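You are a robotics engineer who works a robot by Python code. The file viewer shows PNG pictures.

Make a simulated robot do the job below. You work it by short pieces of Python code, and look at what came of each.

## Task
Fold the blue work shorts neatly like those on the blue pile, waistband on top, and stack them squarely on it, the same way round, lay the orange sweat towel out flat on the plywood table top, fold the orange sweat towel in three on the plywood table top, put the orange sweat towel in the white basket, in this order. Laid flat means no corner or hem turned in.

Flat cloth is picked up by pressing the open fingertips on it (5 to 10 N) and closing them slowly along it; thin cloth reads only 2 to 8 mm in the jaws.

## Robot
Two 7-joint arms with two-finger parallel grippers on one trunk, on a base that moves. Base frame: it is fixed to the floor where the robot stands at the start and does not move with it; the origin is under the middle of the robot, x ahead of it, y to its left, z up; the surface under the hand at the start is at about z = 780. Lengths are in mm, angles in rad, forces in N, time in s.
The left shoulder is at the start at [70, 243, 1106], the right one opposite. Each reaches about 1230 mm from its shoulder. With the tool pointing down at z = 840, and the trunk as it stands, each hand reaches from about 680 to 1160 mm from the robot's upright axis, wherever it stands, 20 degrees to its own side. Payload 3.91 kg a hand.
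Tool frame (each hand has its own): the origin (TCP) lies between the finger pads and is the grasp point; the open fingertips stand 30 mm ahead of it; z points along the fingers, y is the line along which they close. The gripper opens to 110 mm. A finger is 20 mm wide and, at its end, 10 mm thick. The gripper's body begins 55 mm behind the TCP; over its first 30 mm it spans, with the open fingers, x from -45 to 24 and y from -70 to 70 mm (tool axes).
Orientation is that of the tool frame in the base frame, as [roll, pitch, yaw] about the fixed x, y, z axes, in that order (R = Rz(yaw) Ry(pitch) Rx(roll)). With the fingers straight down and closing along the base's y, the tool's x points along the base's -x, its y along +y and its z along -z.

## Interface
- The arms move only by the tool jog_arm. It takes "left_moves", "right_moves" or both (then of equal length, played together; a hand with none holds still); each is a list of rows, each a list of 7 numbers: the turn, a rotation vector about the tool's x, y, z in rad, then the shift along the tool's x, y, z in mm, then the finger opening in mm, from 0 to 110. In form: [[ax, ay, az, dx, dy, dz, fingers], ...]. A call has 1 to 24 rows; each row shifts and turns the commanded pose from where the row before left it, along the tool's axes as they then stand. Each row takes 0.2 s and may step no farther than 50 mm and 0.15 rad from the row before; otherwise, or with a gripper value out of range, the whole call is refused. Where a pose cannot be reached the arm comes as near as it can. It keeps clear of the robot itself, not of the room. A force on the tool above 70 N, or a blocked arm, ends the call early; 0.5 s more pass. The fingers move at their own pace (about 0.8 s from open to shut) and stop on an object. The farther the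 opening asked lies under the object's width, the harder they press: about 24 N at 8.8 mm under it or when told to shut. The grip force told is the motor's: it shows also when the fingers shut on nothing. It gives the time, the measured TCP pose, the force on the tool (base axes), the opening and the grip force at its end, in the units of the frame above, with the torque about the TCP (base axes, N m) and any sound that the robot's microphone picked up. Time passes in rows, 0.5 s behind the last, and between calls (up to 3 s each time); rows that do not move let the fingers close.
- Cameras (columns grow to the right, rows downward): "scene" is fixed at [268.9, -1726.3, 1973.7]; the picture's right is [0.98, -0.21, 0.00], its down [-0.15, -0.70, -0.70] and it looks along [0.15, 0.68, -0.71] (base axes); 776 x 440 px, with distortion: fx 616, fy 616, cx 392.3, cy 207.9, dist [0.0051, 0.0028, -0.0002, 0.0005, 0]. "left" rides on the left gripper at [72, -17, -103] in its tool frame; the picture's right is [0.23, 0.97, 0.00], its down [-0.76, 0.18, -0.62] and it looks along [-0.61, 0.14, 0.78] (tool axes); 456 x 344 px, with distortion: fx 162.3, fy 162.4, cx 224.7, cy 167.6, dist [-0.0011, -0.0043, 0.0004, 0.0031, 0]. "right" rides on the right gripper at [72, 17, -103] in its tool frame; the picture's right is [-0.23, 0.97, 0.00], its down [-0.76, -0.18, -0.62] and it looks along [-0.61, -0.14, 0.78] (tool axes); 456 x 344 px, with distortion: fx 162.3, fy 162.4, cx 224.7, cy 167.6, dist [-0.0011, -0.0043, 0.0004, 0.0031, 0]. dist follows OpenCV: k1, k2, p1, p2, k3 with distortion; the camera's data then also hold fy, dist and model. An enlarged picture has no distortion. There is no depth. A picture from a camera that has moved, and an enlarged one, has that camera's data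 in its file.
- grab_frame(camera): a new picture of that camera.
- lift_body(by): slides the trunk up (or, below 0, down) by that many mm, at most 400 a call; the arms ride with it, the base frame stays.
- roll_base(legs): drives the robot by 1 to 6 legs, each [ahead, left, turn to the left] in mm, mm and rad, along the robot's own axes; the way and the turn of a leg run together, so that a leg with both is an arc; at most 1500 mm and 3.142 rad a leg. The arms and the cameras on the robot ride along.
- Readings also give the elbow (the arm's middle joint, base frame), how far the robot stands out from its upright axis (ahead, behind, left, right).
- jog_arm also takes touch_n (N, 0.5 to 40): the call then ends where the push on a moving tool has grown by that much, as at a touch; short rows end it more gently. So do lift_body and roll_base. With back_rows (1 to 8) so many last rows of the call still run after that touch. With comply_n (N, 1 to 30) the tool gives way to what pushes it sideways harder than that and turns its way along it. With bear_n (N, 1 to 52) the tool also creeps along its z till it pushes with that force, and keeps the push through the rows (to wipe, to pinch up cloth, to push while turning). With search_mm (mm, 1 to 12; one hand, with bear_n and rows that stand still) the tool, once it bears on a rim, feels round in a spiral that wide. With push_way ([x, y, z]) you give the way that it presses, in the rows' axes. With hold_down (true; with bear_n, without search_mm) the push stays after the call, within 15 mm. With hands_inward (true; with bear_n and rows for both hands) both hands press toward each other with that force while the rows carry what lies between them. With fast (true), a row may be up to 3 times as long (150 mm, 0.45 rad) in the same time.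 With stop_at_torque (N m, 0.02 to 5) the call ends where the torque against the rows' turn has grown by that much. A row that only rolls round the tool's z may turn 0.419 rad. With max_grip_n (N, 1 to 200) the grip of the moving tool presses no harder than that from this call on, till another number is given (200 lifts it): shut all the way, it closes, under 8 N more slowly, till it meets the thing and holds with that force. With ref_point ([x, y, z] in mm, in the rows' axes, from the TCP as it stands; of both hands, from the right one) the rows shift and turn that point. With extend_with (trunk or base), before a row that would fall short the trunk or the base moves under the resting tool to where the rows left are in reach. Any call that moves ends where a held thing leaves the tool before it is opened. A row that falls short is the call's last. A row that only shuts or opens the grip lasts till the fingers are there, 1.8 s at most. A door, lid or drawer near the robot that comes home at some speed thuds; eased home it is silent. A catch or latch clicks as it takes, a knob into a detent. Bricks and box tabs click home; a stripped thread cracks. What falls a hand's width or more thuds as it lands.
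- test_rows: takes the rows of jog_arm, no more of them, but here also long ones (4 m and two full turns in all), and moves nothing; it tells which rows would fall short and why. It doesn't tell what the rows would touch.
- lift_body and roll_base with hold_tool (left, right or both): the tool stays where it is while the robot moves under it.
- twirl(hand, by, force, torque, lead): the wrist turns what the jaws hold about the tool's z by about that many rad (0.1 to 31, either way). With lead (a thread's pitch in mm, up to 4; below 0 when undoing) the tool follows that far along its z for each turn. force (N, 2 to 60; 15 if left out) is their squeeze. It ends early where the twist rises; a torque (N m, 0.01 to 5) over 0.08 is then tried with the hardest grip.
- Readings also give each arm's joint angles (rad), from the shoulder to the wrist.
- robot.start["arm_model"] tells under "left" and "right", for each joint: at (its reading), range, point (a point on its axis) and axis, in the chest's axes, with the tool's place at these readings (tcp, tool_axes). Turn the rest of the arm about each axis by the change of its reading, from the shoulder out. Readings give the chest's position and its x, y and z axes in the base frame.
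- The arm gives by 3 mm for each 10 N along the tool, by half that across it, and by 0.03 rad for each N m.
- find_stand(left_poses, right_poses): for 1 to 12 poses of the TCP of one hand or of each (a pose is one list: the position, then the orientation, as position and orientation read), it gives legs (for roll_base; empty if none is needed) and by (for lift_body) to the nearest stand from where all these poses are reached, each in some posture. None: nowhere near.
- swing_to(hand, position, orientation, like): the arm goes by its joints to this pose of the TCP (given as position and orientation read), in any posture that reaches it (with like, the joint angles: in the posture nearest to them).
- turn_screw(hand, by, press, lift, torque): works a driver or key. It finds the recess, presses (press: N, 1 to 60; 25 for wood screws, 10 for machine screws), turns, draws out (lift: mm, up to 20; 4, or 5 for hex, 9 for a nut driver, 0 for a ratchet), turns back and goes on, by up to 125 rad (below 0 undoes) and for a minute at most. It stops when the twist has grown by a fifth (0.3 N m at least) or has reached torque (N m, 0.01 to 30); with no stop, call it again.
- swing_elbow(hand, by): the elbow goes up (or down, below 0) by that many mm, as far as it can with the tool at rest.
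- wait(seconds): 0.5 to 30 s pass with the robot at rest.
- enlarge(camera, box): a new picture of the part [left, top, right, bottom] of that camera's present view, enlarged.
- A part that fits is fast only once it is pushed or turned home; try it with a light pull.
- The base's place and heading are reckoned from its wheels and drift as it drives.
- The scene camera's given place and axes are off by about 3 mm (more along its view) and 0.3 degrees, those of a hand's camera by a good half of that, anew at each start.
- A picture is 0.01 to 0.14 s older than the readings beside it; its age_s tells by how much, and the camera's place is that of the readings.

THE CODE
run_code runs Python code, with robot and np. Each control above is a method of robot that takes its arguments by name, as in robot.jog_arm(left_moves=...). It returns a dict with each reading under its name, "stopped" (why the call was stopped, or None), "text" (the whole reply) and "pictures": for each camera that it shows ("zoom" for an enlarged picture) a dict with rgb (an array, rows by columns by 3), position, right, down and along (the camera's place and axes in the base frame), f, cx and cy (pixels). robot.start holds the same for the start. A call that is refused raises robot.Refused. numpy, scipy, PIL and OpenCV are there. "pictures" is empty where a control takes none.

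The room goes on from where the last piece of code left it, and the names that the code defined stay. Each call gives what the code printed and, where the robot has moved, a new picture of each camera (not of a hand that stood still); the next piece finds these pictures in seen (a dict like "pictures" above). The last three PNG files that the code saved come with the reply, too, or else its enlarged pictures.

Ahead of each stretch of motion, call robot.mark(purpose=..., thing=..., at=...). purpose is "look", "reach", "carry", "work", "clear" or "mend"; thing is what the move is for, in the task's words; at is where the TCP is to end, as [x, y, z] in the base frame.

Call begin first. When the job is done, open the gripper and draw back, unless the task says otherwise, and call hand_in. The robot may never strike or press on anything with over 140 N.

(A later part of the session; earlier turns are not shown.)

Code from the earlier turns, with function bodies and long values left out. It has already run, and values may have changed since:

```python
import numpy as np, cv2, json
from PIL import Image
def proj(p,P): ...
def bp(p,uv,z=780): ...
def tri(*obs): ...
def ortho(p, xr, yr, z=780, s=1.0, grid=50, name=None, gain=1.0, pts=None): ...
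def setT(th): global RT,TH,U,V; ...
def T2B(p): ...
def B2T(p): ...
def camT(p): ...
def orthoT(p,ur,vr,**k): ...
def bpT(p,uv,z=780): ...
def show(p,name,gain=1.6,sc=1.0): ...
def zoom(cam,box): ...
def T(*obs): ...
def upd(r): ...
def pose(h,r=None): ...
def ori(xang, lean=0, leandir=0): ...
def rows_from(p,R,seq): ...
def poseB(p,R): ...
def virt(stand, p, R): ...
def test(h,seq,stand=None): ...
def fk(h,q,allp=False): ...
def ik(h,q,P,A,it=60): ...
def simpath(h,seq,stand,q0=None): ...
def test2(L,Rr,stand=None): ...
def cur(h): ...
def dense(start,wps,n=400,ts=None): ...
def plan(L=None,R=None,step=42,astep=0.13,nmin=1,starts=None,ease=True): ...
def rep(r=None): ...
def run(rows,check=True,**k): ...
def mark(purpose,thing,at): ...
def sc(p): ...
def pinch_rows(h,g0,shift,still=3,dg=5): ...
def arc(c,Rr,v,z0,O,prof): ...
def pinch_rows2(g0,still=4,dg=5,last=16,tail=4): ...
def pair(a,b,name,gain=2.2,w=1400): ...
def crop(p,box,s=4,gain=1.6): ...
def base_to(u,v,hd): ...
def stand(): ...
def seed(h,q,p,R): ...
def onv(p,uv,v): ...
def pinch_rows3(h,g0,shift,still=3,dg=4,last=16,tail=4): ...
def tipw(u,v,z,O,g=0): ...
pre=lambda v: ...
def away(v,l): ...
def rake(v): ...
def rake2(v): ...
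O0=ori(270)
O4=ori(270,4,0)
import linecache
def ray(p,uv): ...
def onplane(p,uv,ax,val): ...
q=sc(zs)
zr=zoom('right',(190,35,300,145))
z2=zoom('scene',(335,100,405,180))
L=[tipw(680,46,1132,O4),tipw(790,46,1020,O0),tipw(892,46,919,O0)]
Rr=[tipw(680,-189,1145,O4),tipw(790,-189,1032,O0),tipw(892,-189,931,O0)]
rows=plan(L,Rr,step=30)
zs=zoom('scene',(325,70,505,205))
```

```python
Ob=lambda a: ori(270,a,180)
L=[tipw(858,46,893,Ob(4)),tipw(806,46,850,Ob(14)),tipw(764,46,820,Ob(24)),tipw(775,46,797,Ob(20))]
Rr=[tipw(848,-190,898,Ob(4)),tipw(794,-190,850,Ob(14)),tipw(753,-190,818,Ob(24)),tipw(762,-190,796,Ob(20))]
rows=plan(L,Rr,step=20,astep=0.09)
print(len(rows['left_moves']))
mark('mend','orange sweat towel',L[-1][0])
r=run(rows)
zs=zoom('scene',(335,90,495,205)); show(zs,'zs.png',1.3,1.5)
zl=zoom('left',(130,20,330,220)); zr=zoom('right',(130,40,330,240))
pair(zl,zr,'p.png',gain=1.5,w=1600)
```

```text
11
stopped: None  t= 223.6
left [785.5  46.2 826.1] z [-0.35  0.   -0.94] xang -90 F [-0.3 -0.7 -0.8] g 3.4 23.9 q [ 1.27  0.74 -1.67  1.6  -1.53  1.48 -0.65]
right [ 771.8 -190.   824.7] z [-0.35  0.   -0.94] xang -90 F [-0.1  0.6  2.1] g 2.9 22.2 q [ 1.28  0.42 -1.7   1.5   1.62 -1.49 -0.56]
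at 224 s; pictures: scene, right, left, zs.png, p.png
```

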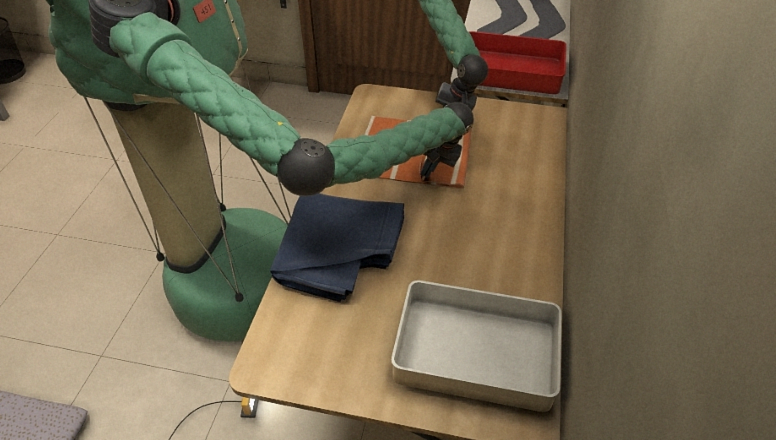

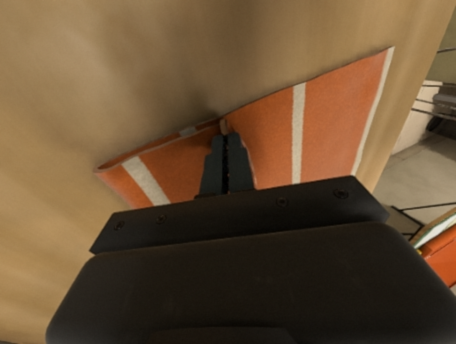

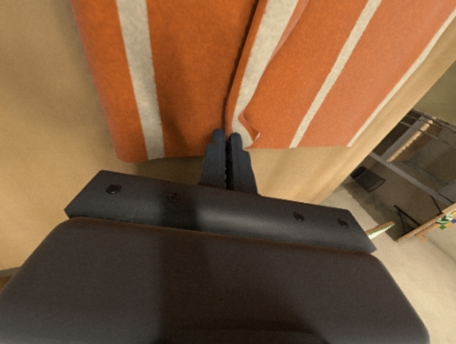

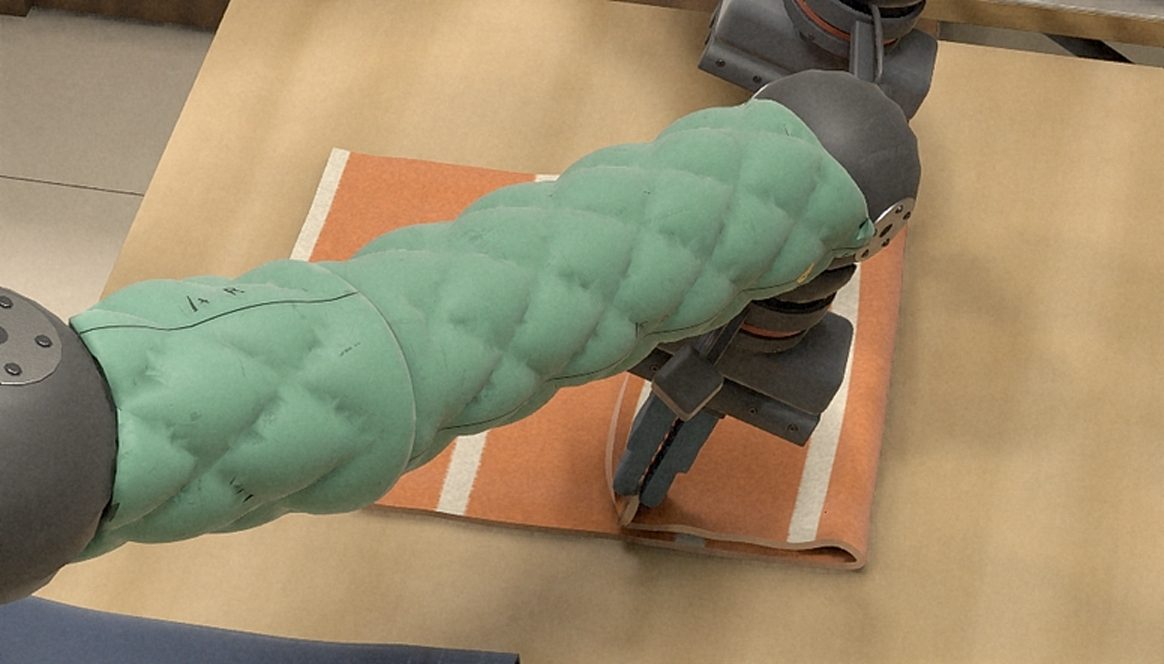

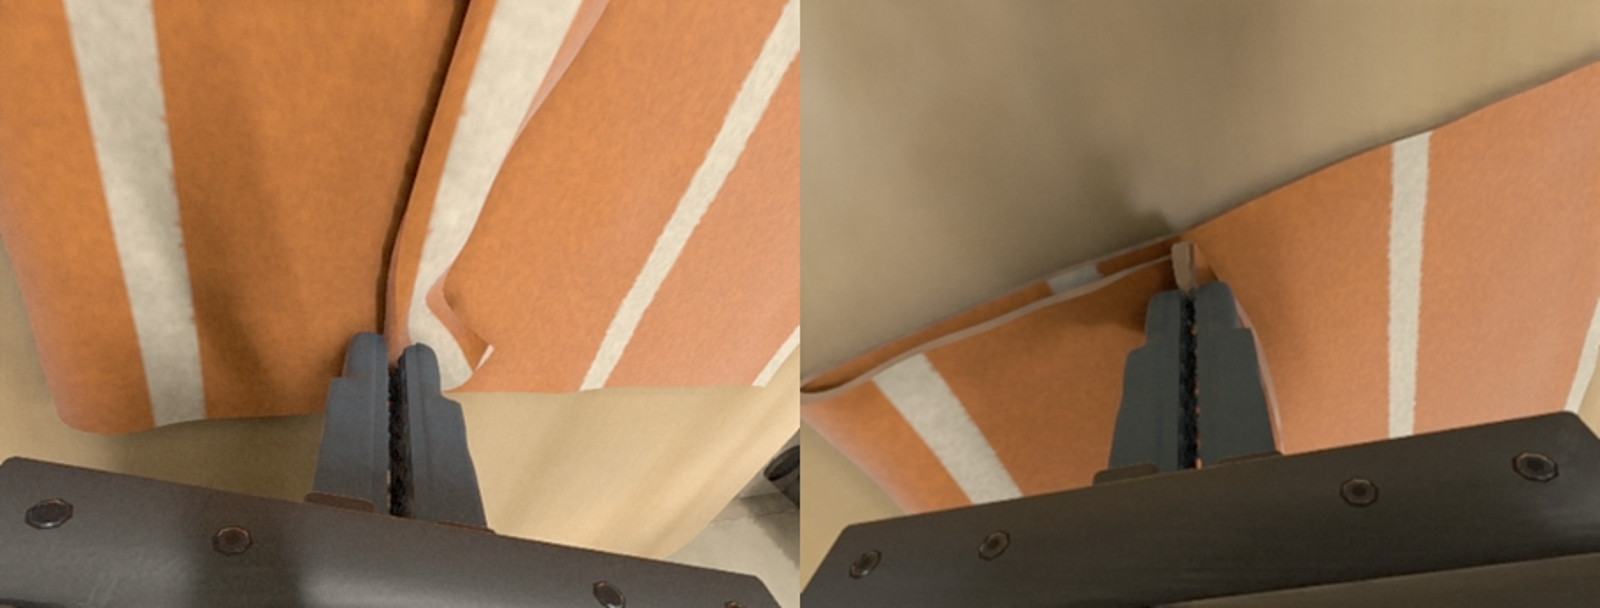

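```python
a=orthoT(seen['left'],(520,920),(-240,100),z=788,s=2,grid=20,gain=1.5); b=orthoT(seen['right'],(520,920),(-240,100),z=788,s=2,grid=20,gain=1.5)
Image.fromarray(np.hstack([a,b])).save('o.png')
orthoT(sc(zs),(500,950),(-260,120),z=786,s=2,grid=50,gain=1.3,name='o2.png');
```

```text
at 224 s; pictures: o.png, o2.png
```

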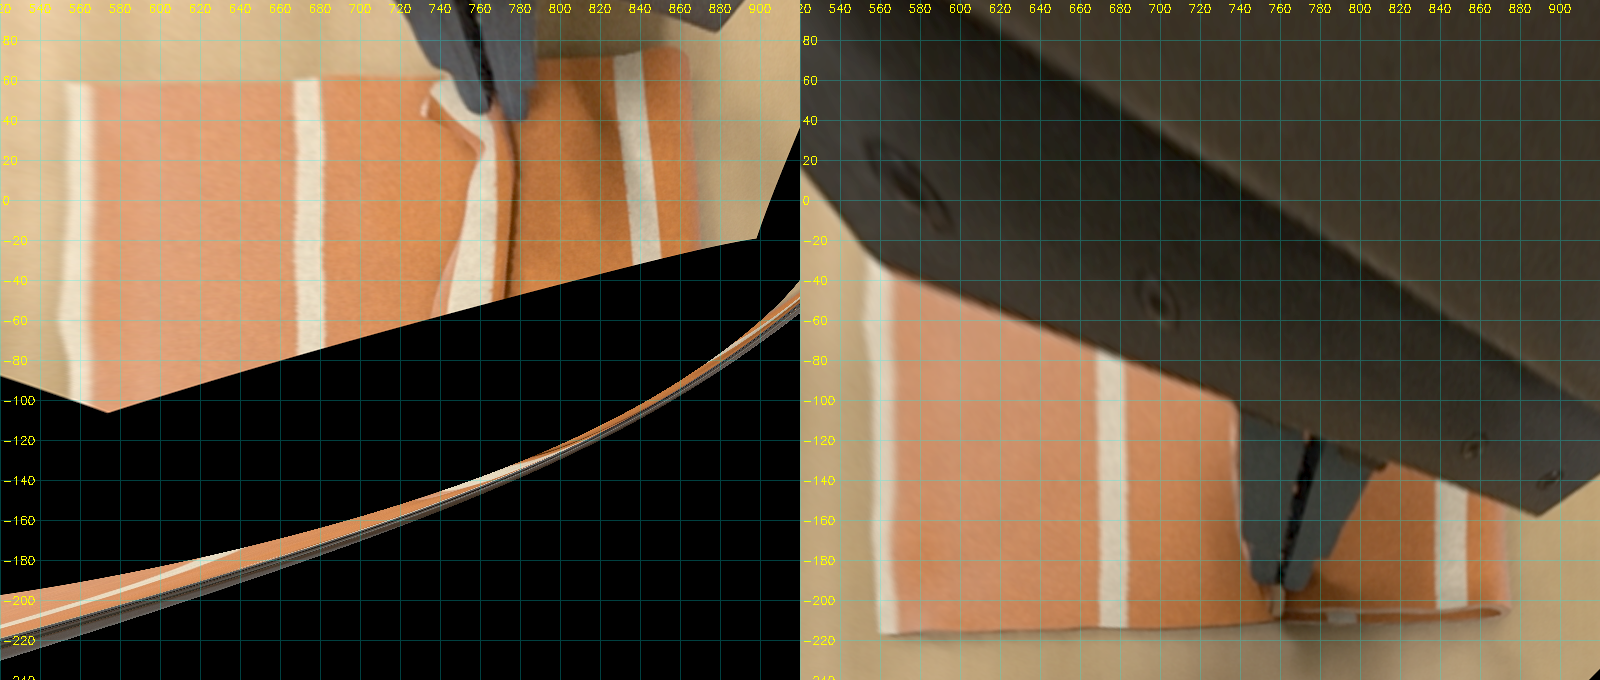

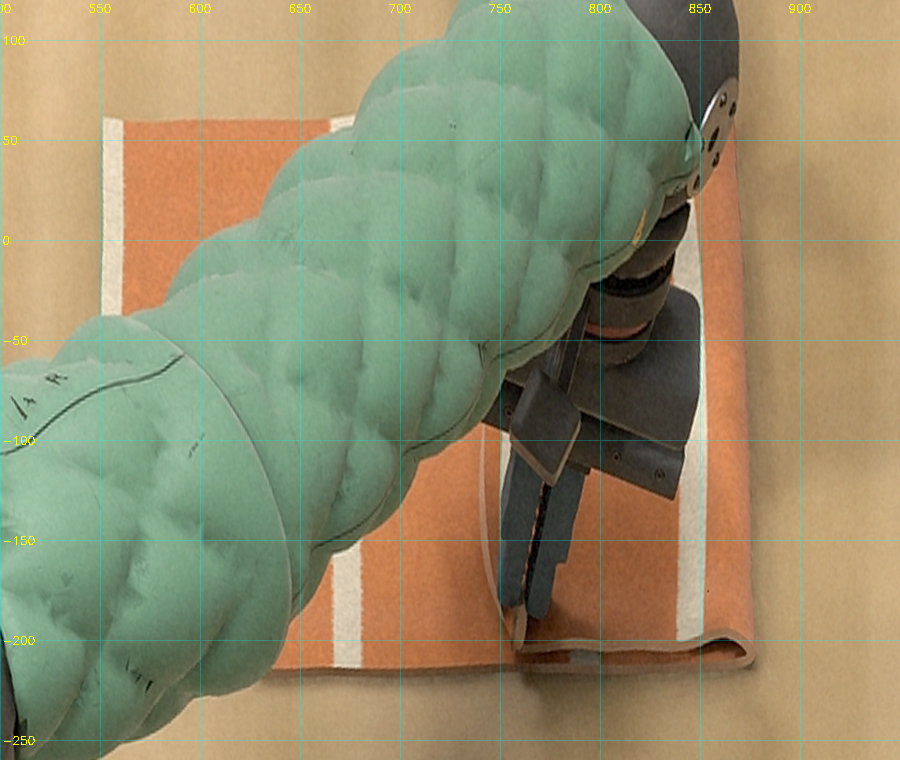

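```python
L=[tipw(800,45,835,Ob(20)),tipw(842,44,852,Ob(20)),tipw(803,43,822,Ob(24)),tipw(810,43,797,Ob(20))]
Rr=[tipw(783,-190,835,Ob(20)),tipw(820,-191,852,Ob(20)),tipw(777,-192,820,Ob(24)),tipw(783,-192,797,Ob(20))]
rows=plan(L,Rr,step=20,astep=0.09)
print(len(rows['left_moves']))
mark('mend','orange sweat towel',L[-1][0])
r=run(rows)
zs=zoom('scene',(335,90,495,205))
zl=zoom('left',(100,20,330,220)); zr=zoom('right',(80,40,330,240))
pair(zoom('left',(130,20,330,220)),zoom('right',(130,40,330,240)),'p.png',gain=1.5,w=1600)
a=orthoT(zl,(680,920),(-240,100),z=792,s=2,grid=20,gain=1.5); b=orthoT(zr,(680,920),(-240,100),z=792,s=2,grid=20,gain=1.5); c=orthoT(sc(zs),(680,920),(-240,100),z=790,s=2,grid=20,gain=1.3)
Image.fromarray(np.hstack([a,b,c])).save('o.png')
```

```text
10
stopped: None  t= 226.1
left [819.5  43.1 825.9] z [-0.34 -0.   -0.94] xang -90 F [-0.4 -0.1 -0.7] g 3.4 23.8 q [ 1.27  0.7  -1.65  1.52 -1.53  1.49 -0.7 ]
right [ 792.8 -192.1  826.1] z [-0.34  0.   -0.94] xang -90 F [0.2 0.4 2.7] g 2.9 22.3 q [ 1.29  0.4  -1.69  1.45  1.62 -1.49 -0.6 ]
at 226 s; pictures: scene, right, left, p.png, o.png
```

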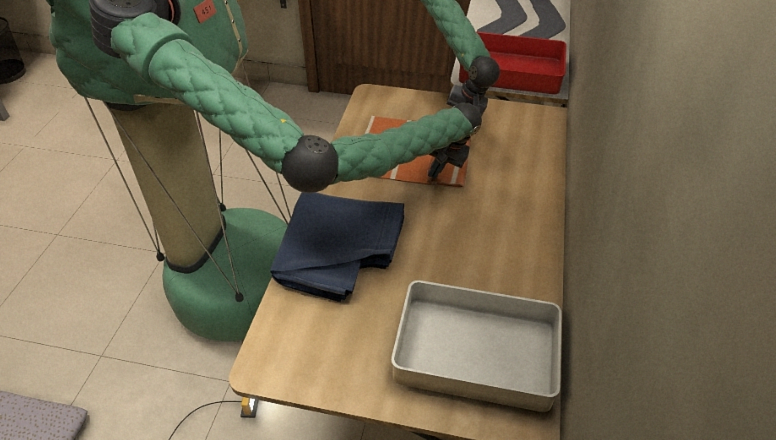

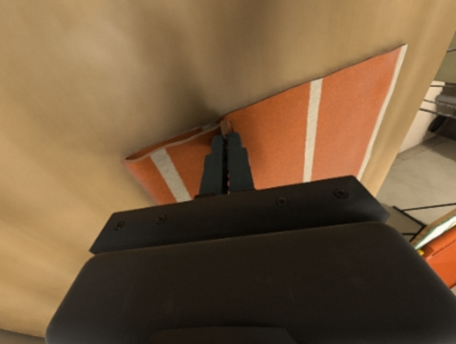

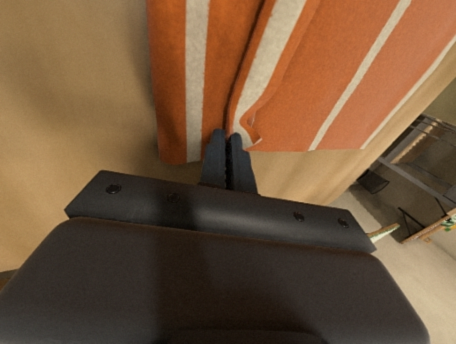

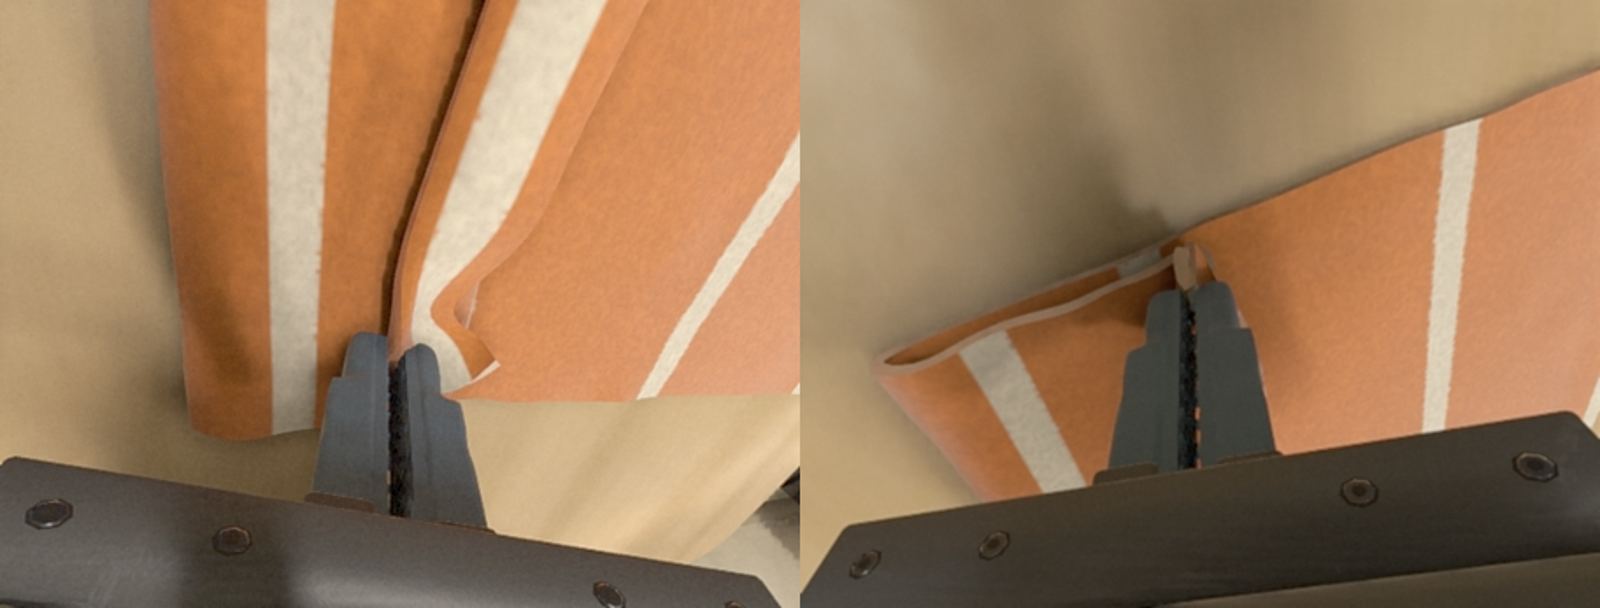

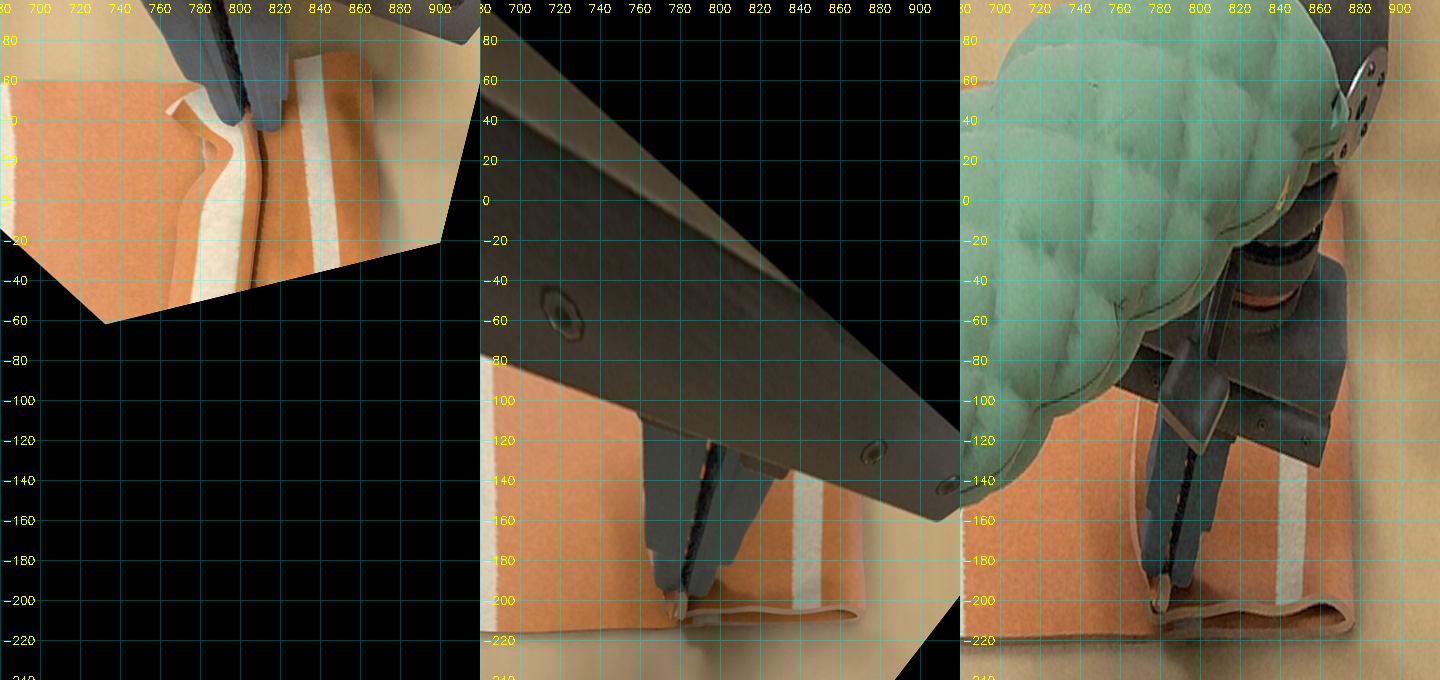

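```python
L=[tipw(822,44,862,Ob(14)),tipw(868,45,903,Ob(6)),tipw(903,45,908,Ob(2)),tipw(880,45,878,Ob(6)),tipw(838,44,845,Ob(15)),tipw(806,43,819,Ob(24)),tipw(808,43,797,Ob(22))]
Rr=[tipw(803,-191,868,Ob(14)),tipw(858,-190,918,Ob(6)),tipw(903,-190,927,Ob(2)),tipw(872,-191,890,Ob(6)),tipw(820,-192,848,Ob(15)),tipw(783,-192,819,Ob(24)),tipw(785,-192,798,Ob(22))]
rows=plan(L,Rr,step=24,astep=0.09)
print(len(rows['left_moves']))
mark('mend','orange sweat towel',L[-1][0])
r=run(rows)
def look3():
    global zs,zl,zr
    zs=zoom('scene',(335,90,495,205))
    zl=zoom('left',(100,20,330,220)); zr=zoom('right',(80,40,330,240))
    pair(zoom('left',(130,20,330,220)),zoom('right',(130,40,330,240)),'p.png',gain=1.5,w=1600)
    a=orthoT(zl,(680,920),(-240,100),z=792,s=2,grid=20,gain=1.5); b=orthoT(zr,(680,920),(-240,100),z=792,s=2,grid=20,gain=1.5); c=orthoT(sc(zs),(680,920),(-240,100),z=790,s=2,grid=20,gain=1.3)
    Image.fromarray(np.hstack([a,b,c])).save('o.png')
look3()
```

```text
17
stopped: None  t= 229.9
left [820.   42.5 827. ] z [-0.38 -0.   -0.93] xang -90 F [-0.1 -0.3  4.7] g 3.4 24.3 q [ 1.26  0.69 -1.65  1.49 -1.5   1.52 -0.71]
right [ 795.1 -192.3  825.7] z [-0.37  0.   -0.93] xang -90 F [0.1 0.7 1.6] g 2.9 22.0 q [ 1.28  0.39 -1.69  1.42  1.65 -1.52 -0.62]
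at 230 s; pictures: scene, p.png, o.png
```

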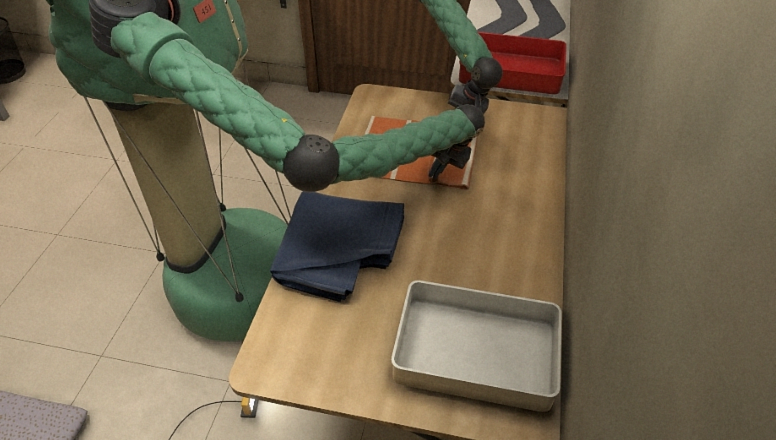

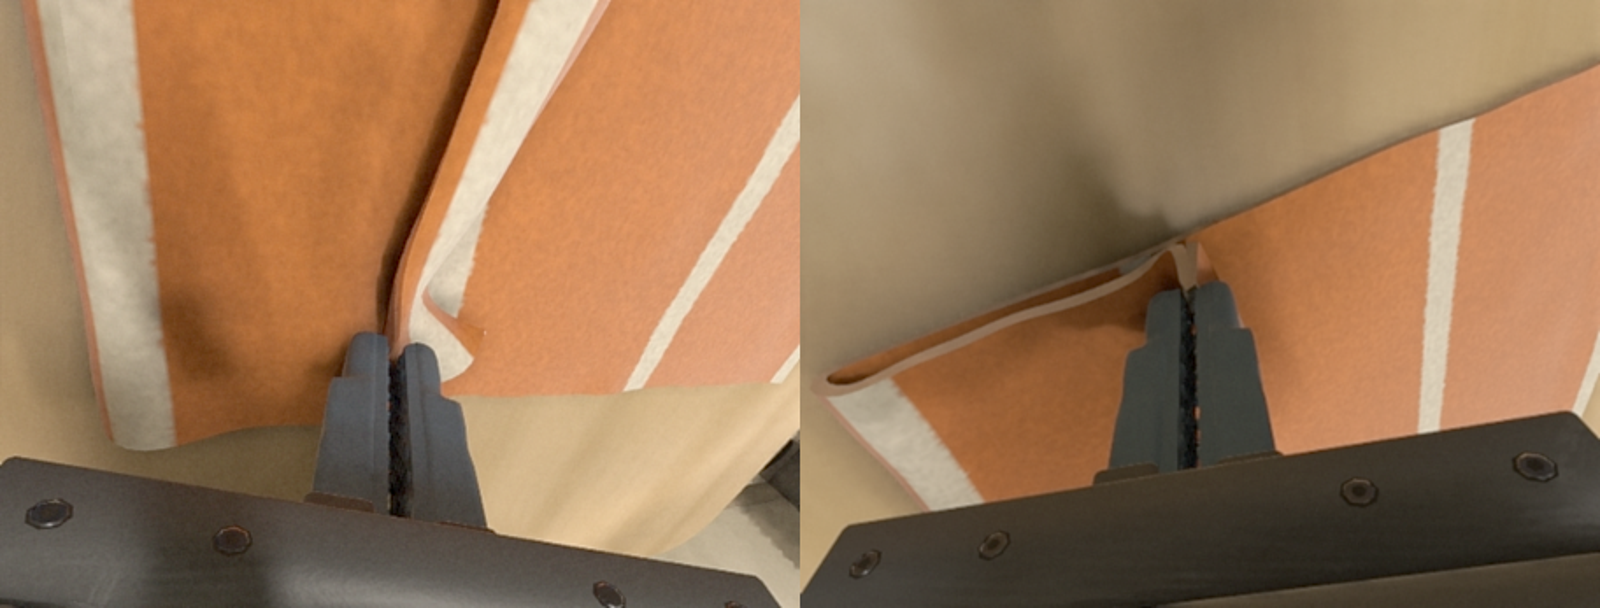

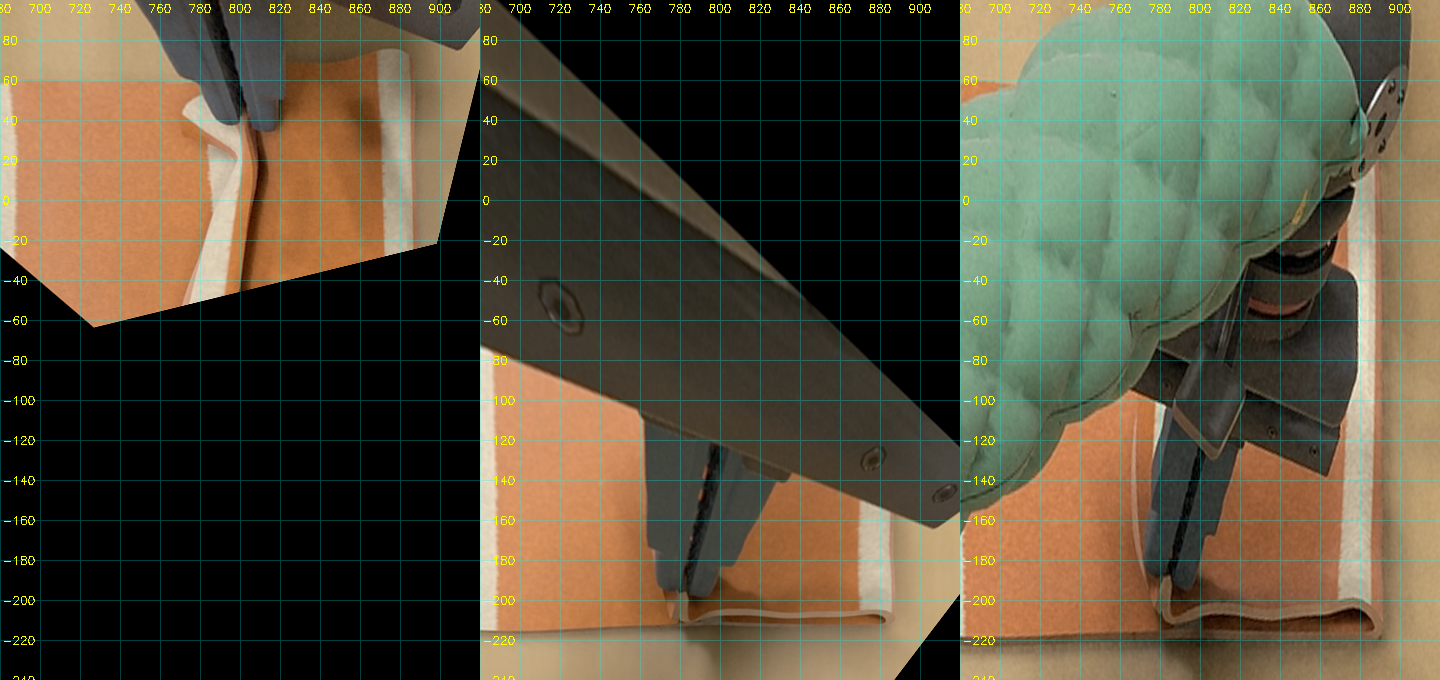

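```python
L=[tipw(803,43,797,Ob(16),16),tipw(795,43,796,Ob(8),32),tipw(786,43,795,Ob(2),48)]
Rr=[tipw(780,-192,797,Ob(16),16),tipw(773,-192,796,Ob(8),30),tipw(765,-192,795,Ob(2),42)]
rows=plan(L,Rr,step=8,astep=0.07)
print(len(rows['left_moves']))
mark('clear','orange sweat towel',L[-1][0])
r=run(rows)
look3()
```

```text
7
stopped: None  t= 232.5
left [786.7  44.3 822.6] z [-0.03  0.   -1.  ] xang -90 F [-0.   0.5  0. ] g 48.2 0.1 q [ 1.27  0.8  -1.7   1.76 -1.83  1.3  -0.5 ]
right [ 767.  -191.6  824.2] z [-0.04 -0.01 -1.  ] xang -90 F [0.  0.2 0.7] g 42.1 0.3 q [ 1.31  0.48 -1.75  1.68  1.32 -1.32 -0.39]
at 232 s; pictures: scene, right, left, p.png, o.png
```

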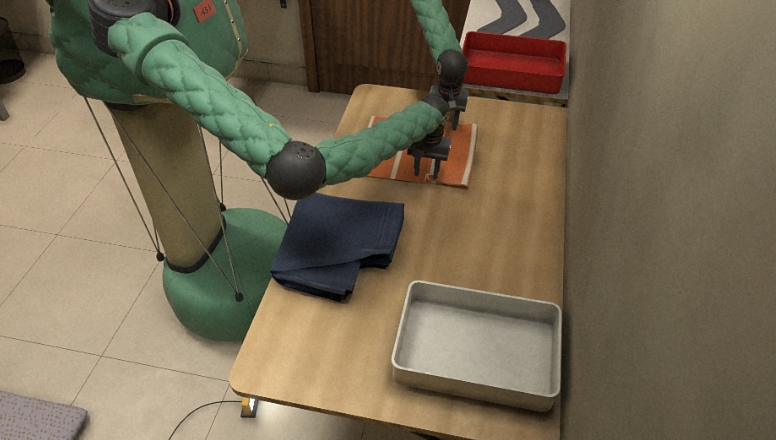

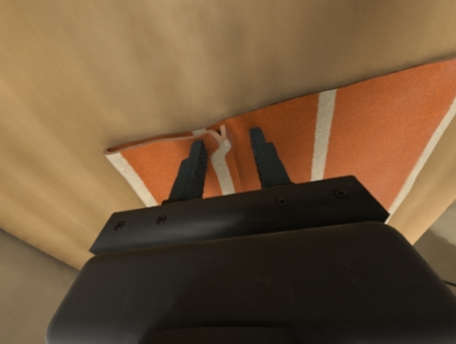

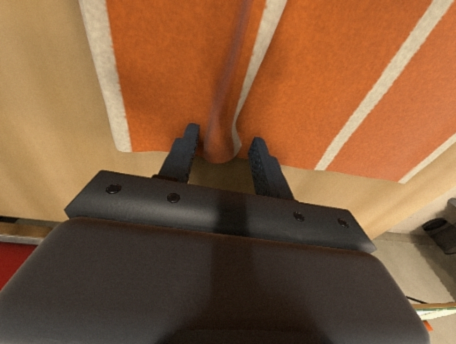

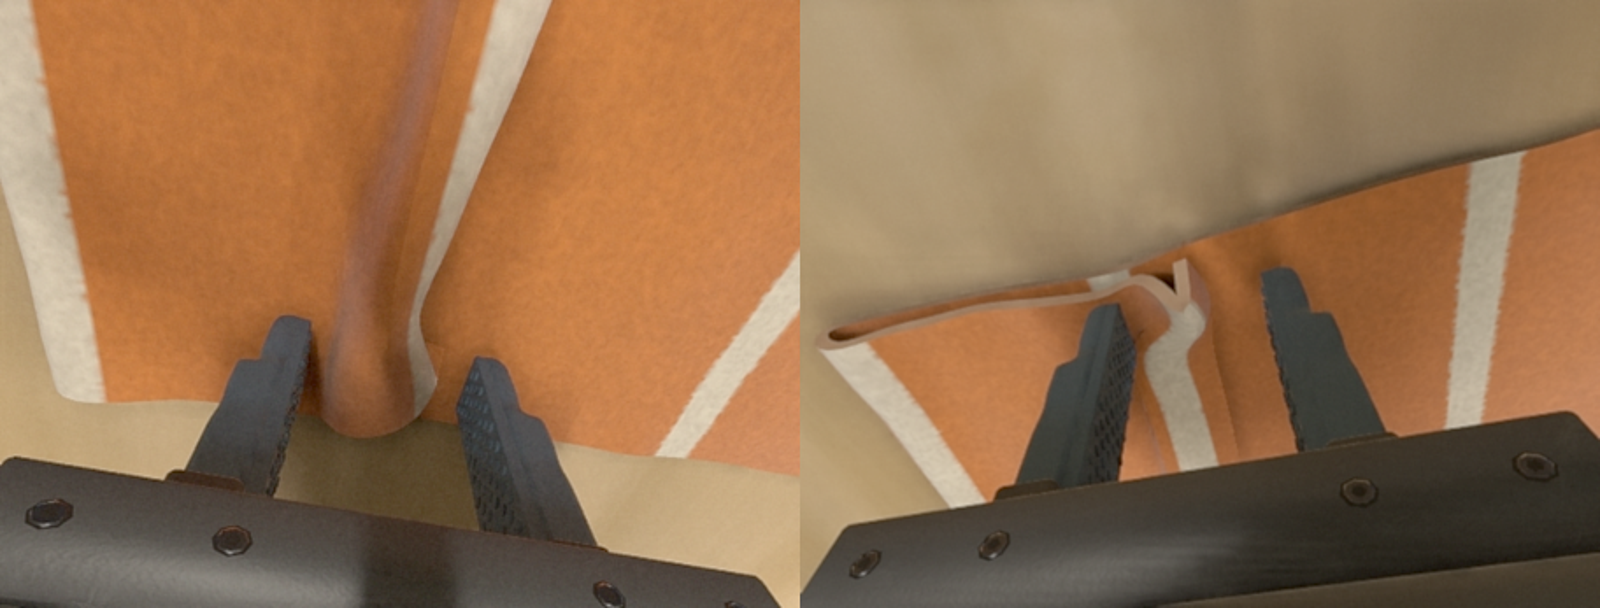

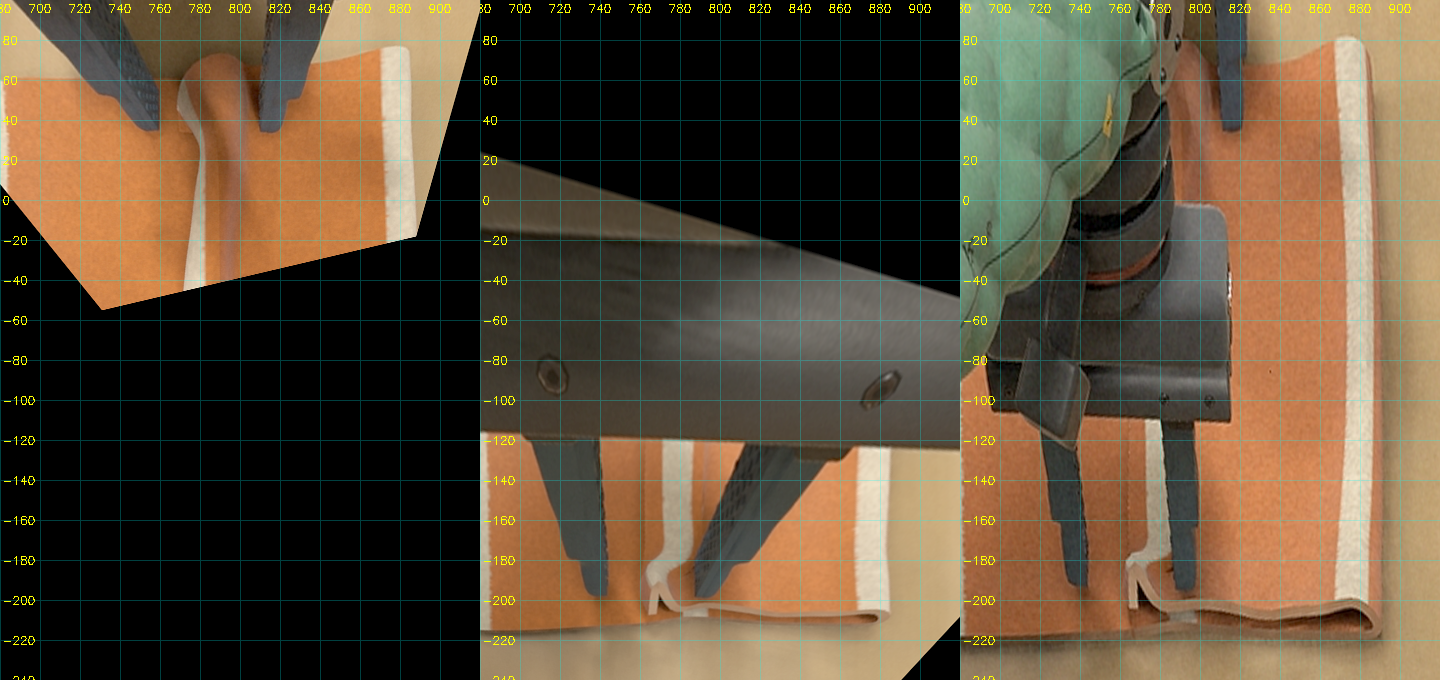

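```python
L=[tipw(787,44,802,O0,48),tipw(795,44,802,O0,32),tipw(803,44,802,O0,16),tipw(803,44,800,O0,16),tipw(803,44,794,O0,16),tipw(803,44,789,O0,16)]
Rr=[tipw(767,-192,798,O0,42),tipw(774,-192,798,O0,28),tipw(781,-192,798,O0,14),tipw(781,-192,797,O0,14),tipw(781,-192,793,O0,14),tipw(781,-192,789,O0,14)]
rows={'left_moves':rows_from(*pose('left'),L),'right_moves':rows_from(*pose('right'),Rr)}
mark('mend','orange sweat towel',L[-1][0])
r=run(rows)
look3()
```

```text
stopped: None  t= 234.1
left [803.7  43.3 820.3] z [-0. -0. -1.] xang -90 F [-0.   0.1  1.4] g 16.4 0.8 q [ 1.27  0.79 -1.69  1.73 -1.85  1.28 -0.51]
right [ 780.7 -192.4  819.2] z [ 0.  0. -1.] xang -90 F [-0.4  0.5  1.2] g 14.0 0.6 q [ 1.3   0.48 -1.74  1.66  1.29 -1.3  -0.39]
at 234 s; pictures: scene, right, left, p.png, o.png
```

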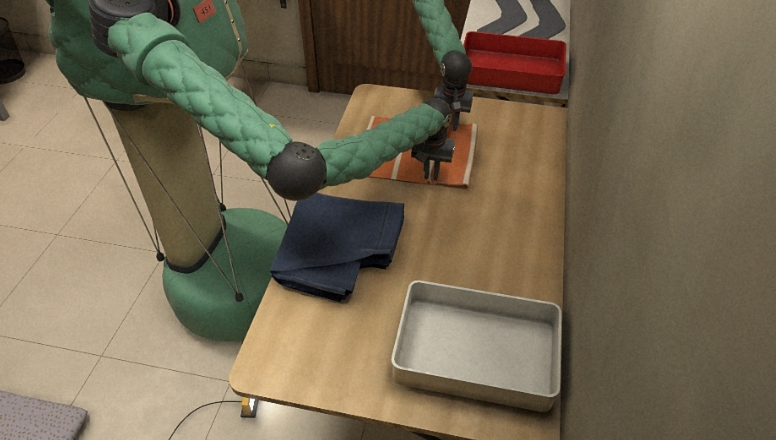

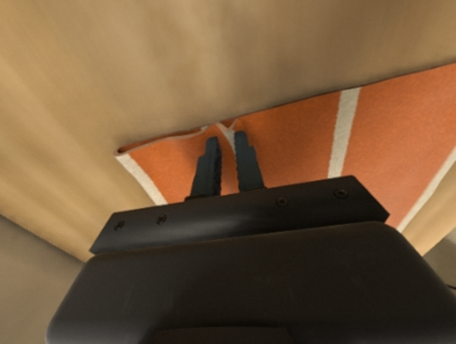

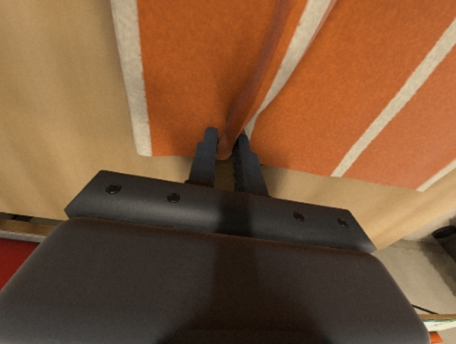

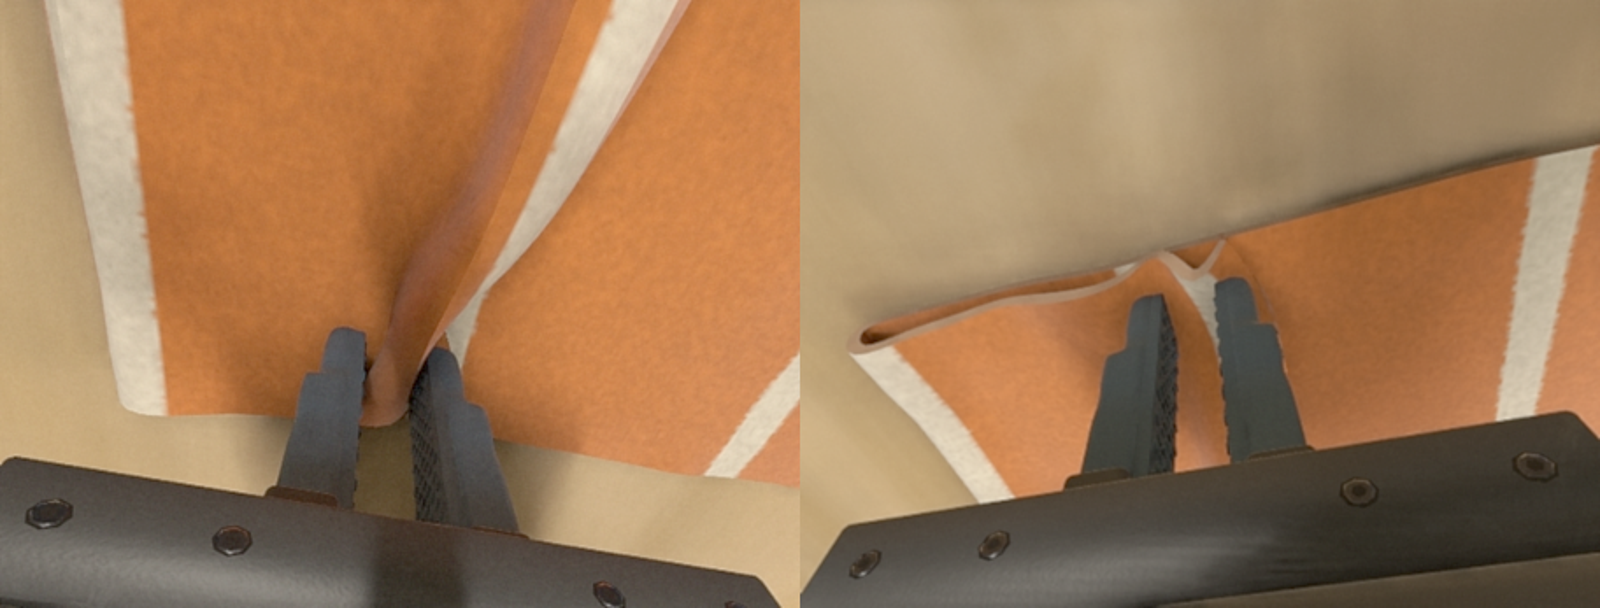

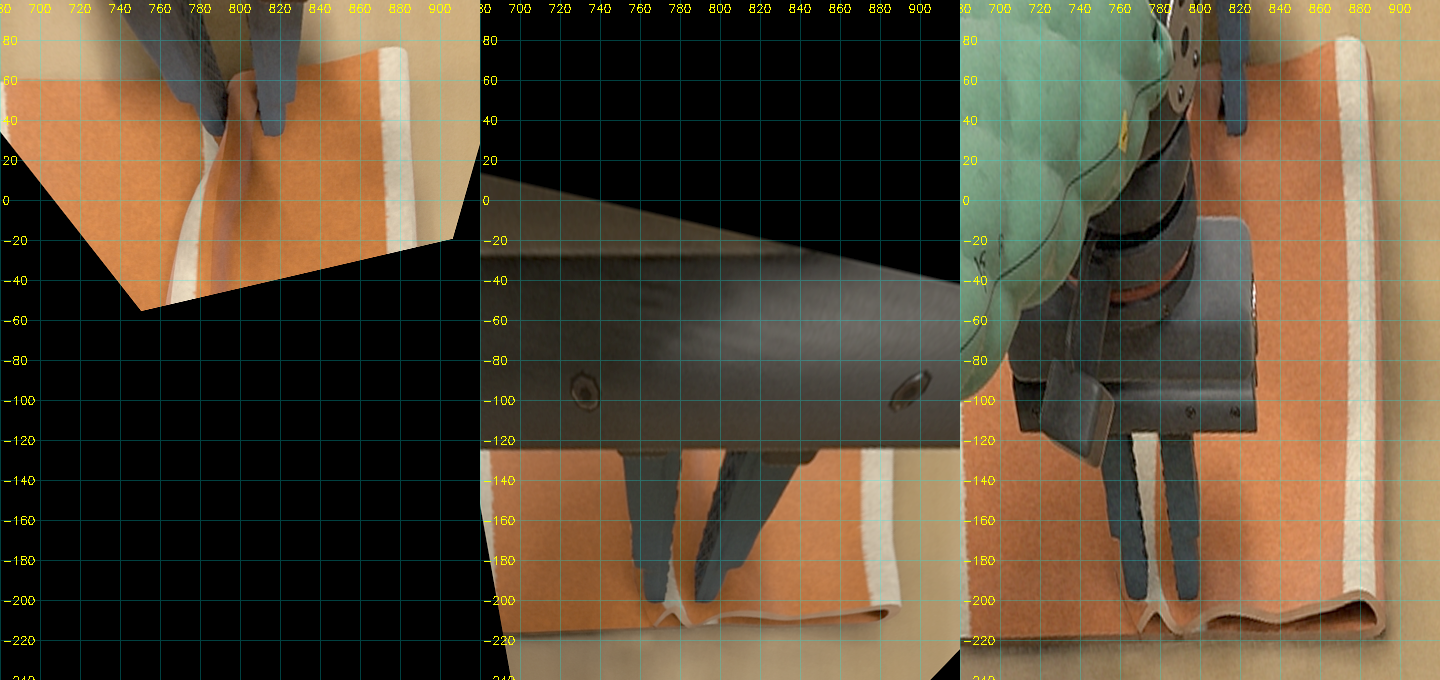

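```python
def spread_rows(h,g0,g1,n,still=2):
    p,R,_=cur(h); d=(g1-g0)/n
    return [[0,0,0,0,0,0,float(g0)]]*still+[[0,0,0,*map(float,R.T@np.array([-d/2,0,0])),float(g0+d*(i+1))] for i in range(n)]
mark('mend','orange sweat towel',pose('right')[0]+[-12,0,0])
r=run({'left_moves':spread_rows('left',16,40,4),'right_moves':spread_rows('right',14,38,4)},check=False,bear_n=3)
look3()
```

```text
stopped: None  t= 235.7
left [791.1  43.6 818.7] z [-0. -0. -1.] xang -90 F [0.7 0.5 1.4] g 40.3 0.1 q [ 1.26  0.8  -1.69  1.76 -1.86  1.28 -0.49]
right [ 769.3 -191.8  817.7] z [ 0.  0. -1.] xang -90 F [0.6 0.2 1.5] g 38.0 0.0 q [ 1.3   0.48 -1.75  1.68  1.28 -1.3  -0.37]
at 236 s; pictures: scene, right, left, p.png, o.png
```

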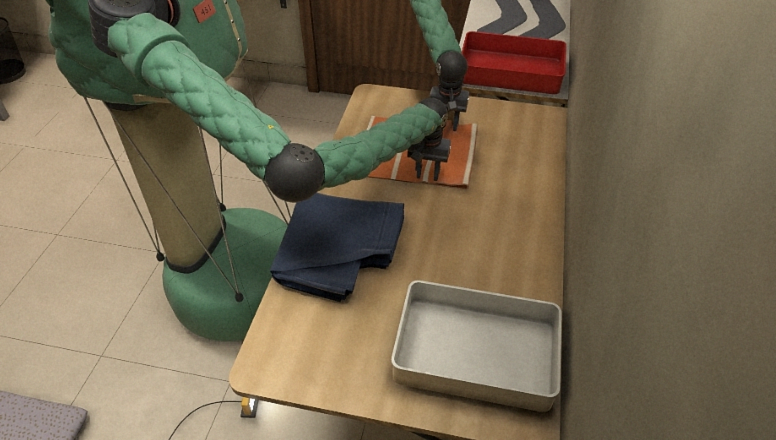

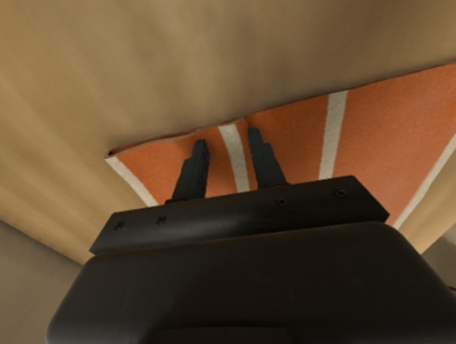

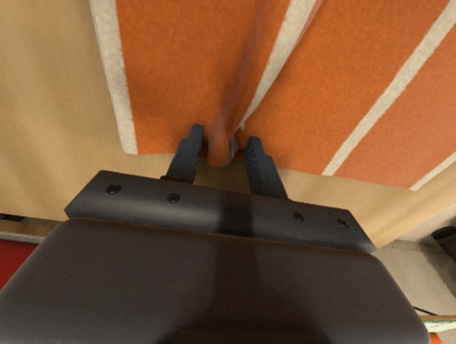

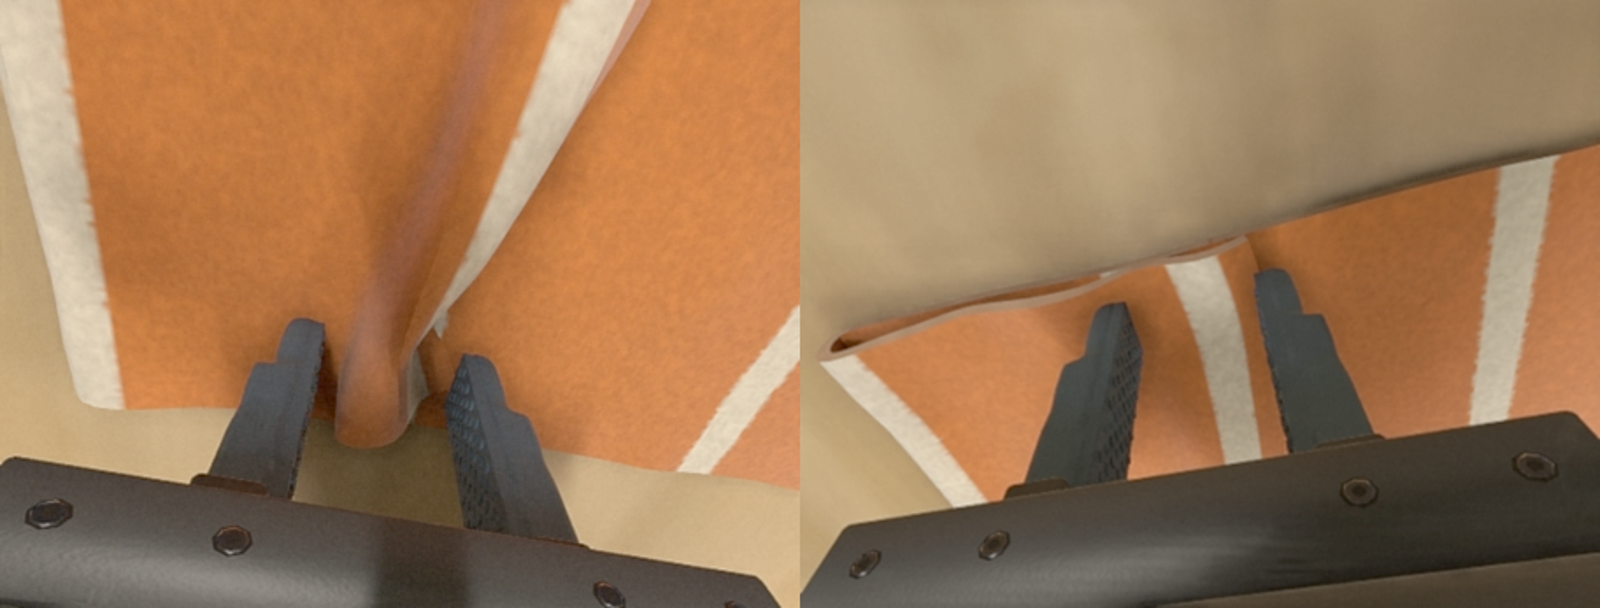

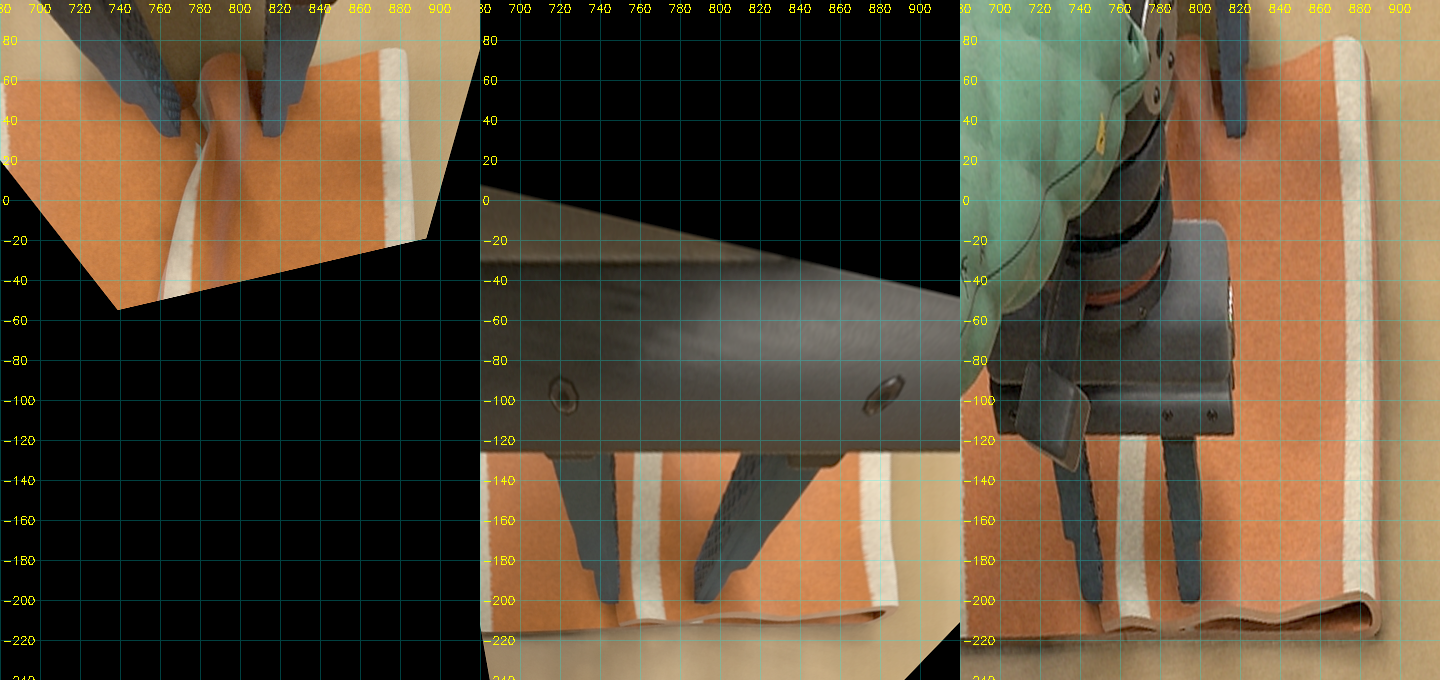

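```python
z=zoom('left',(200,100,275,175)); show(z,'p.png',1.8,2)
z=zoom('scene',(435,105,480,140)); show(z,'zs.png',1.5,1.5)
```

```text
at 236 s; pictures: p.png, zs.png
```

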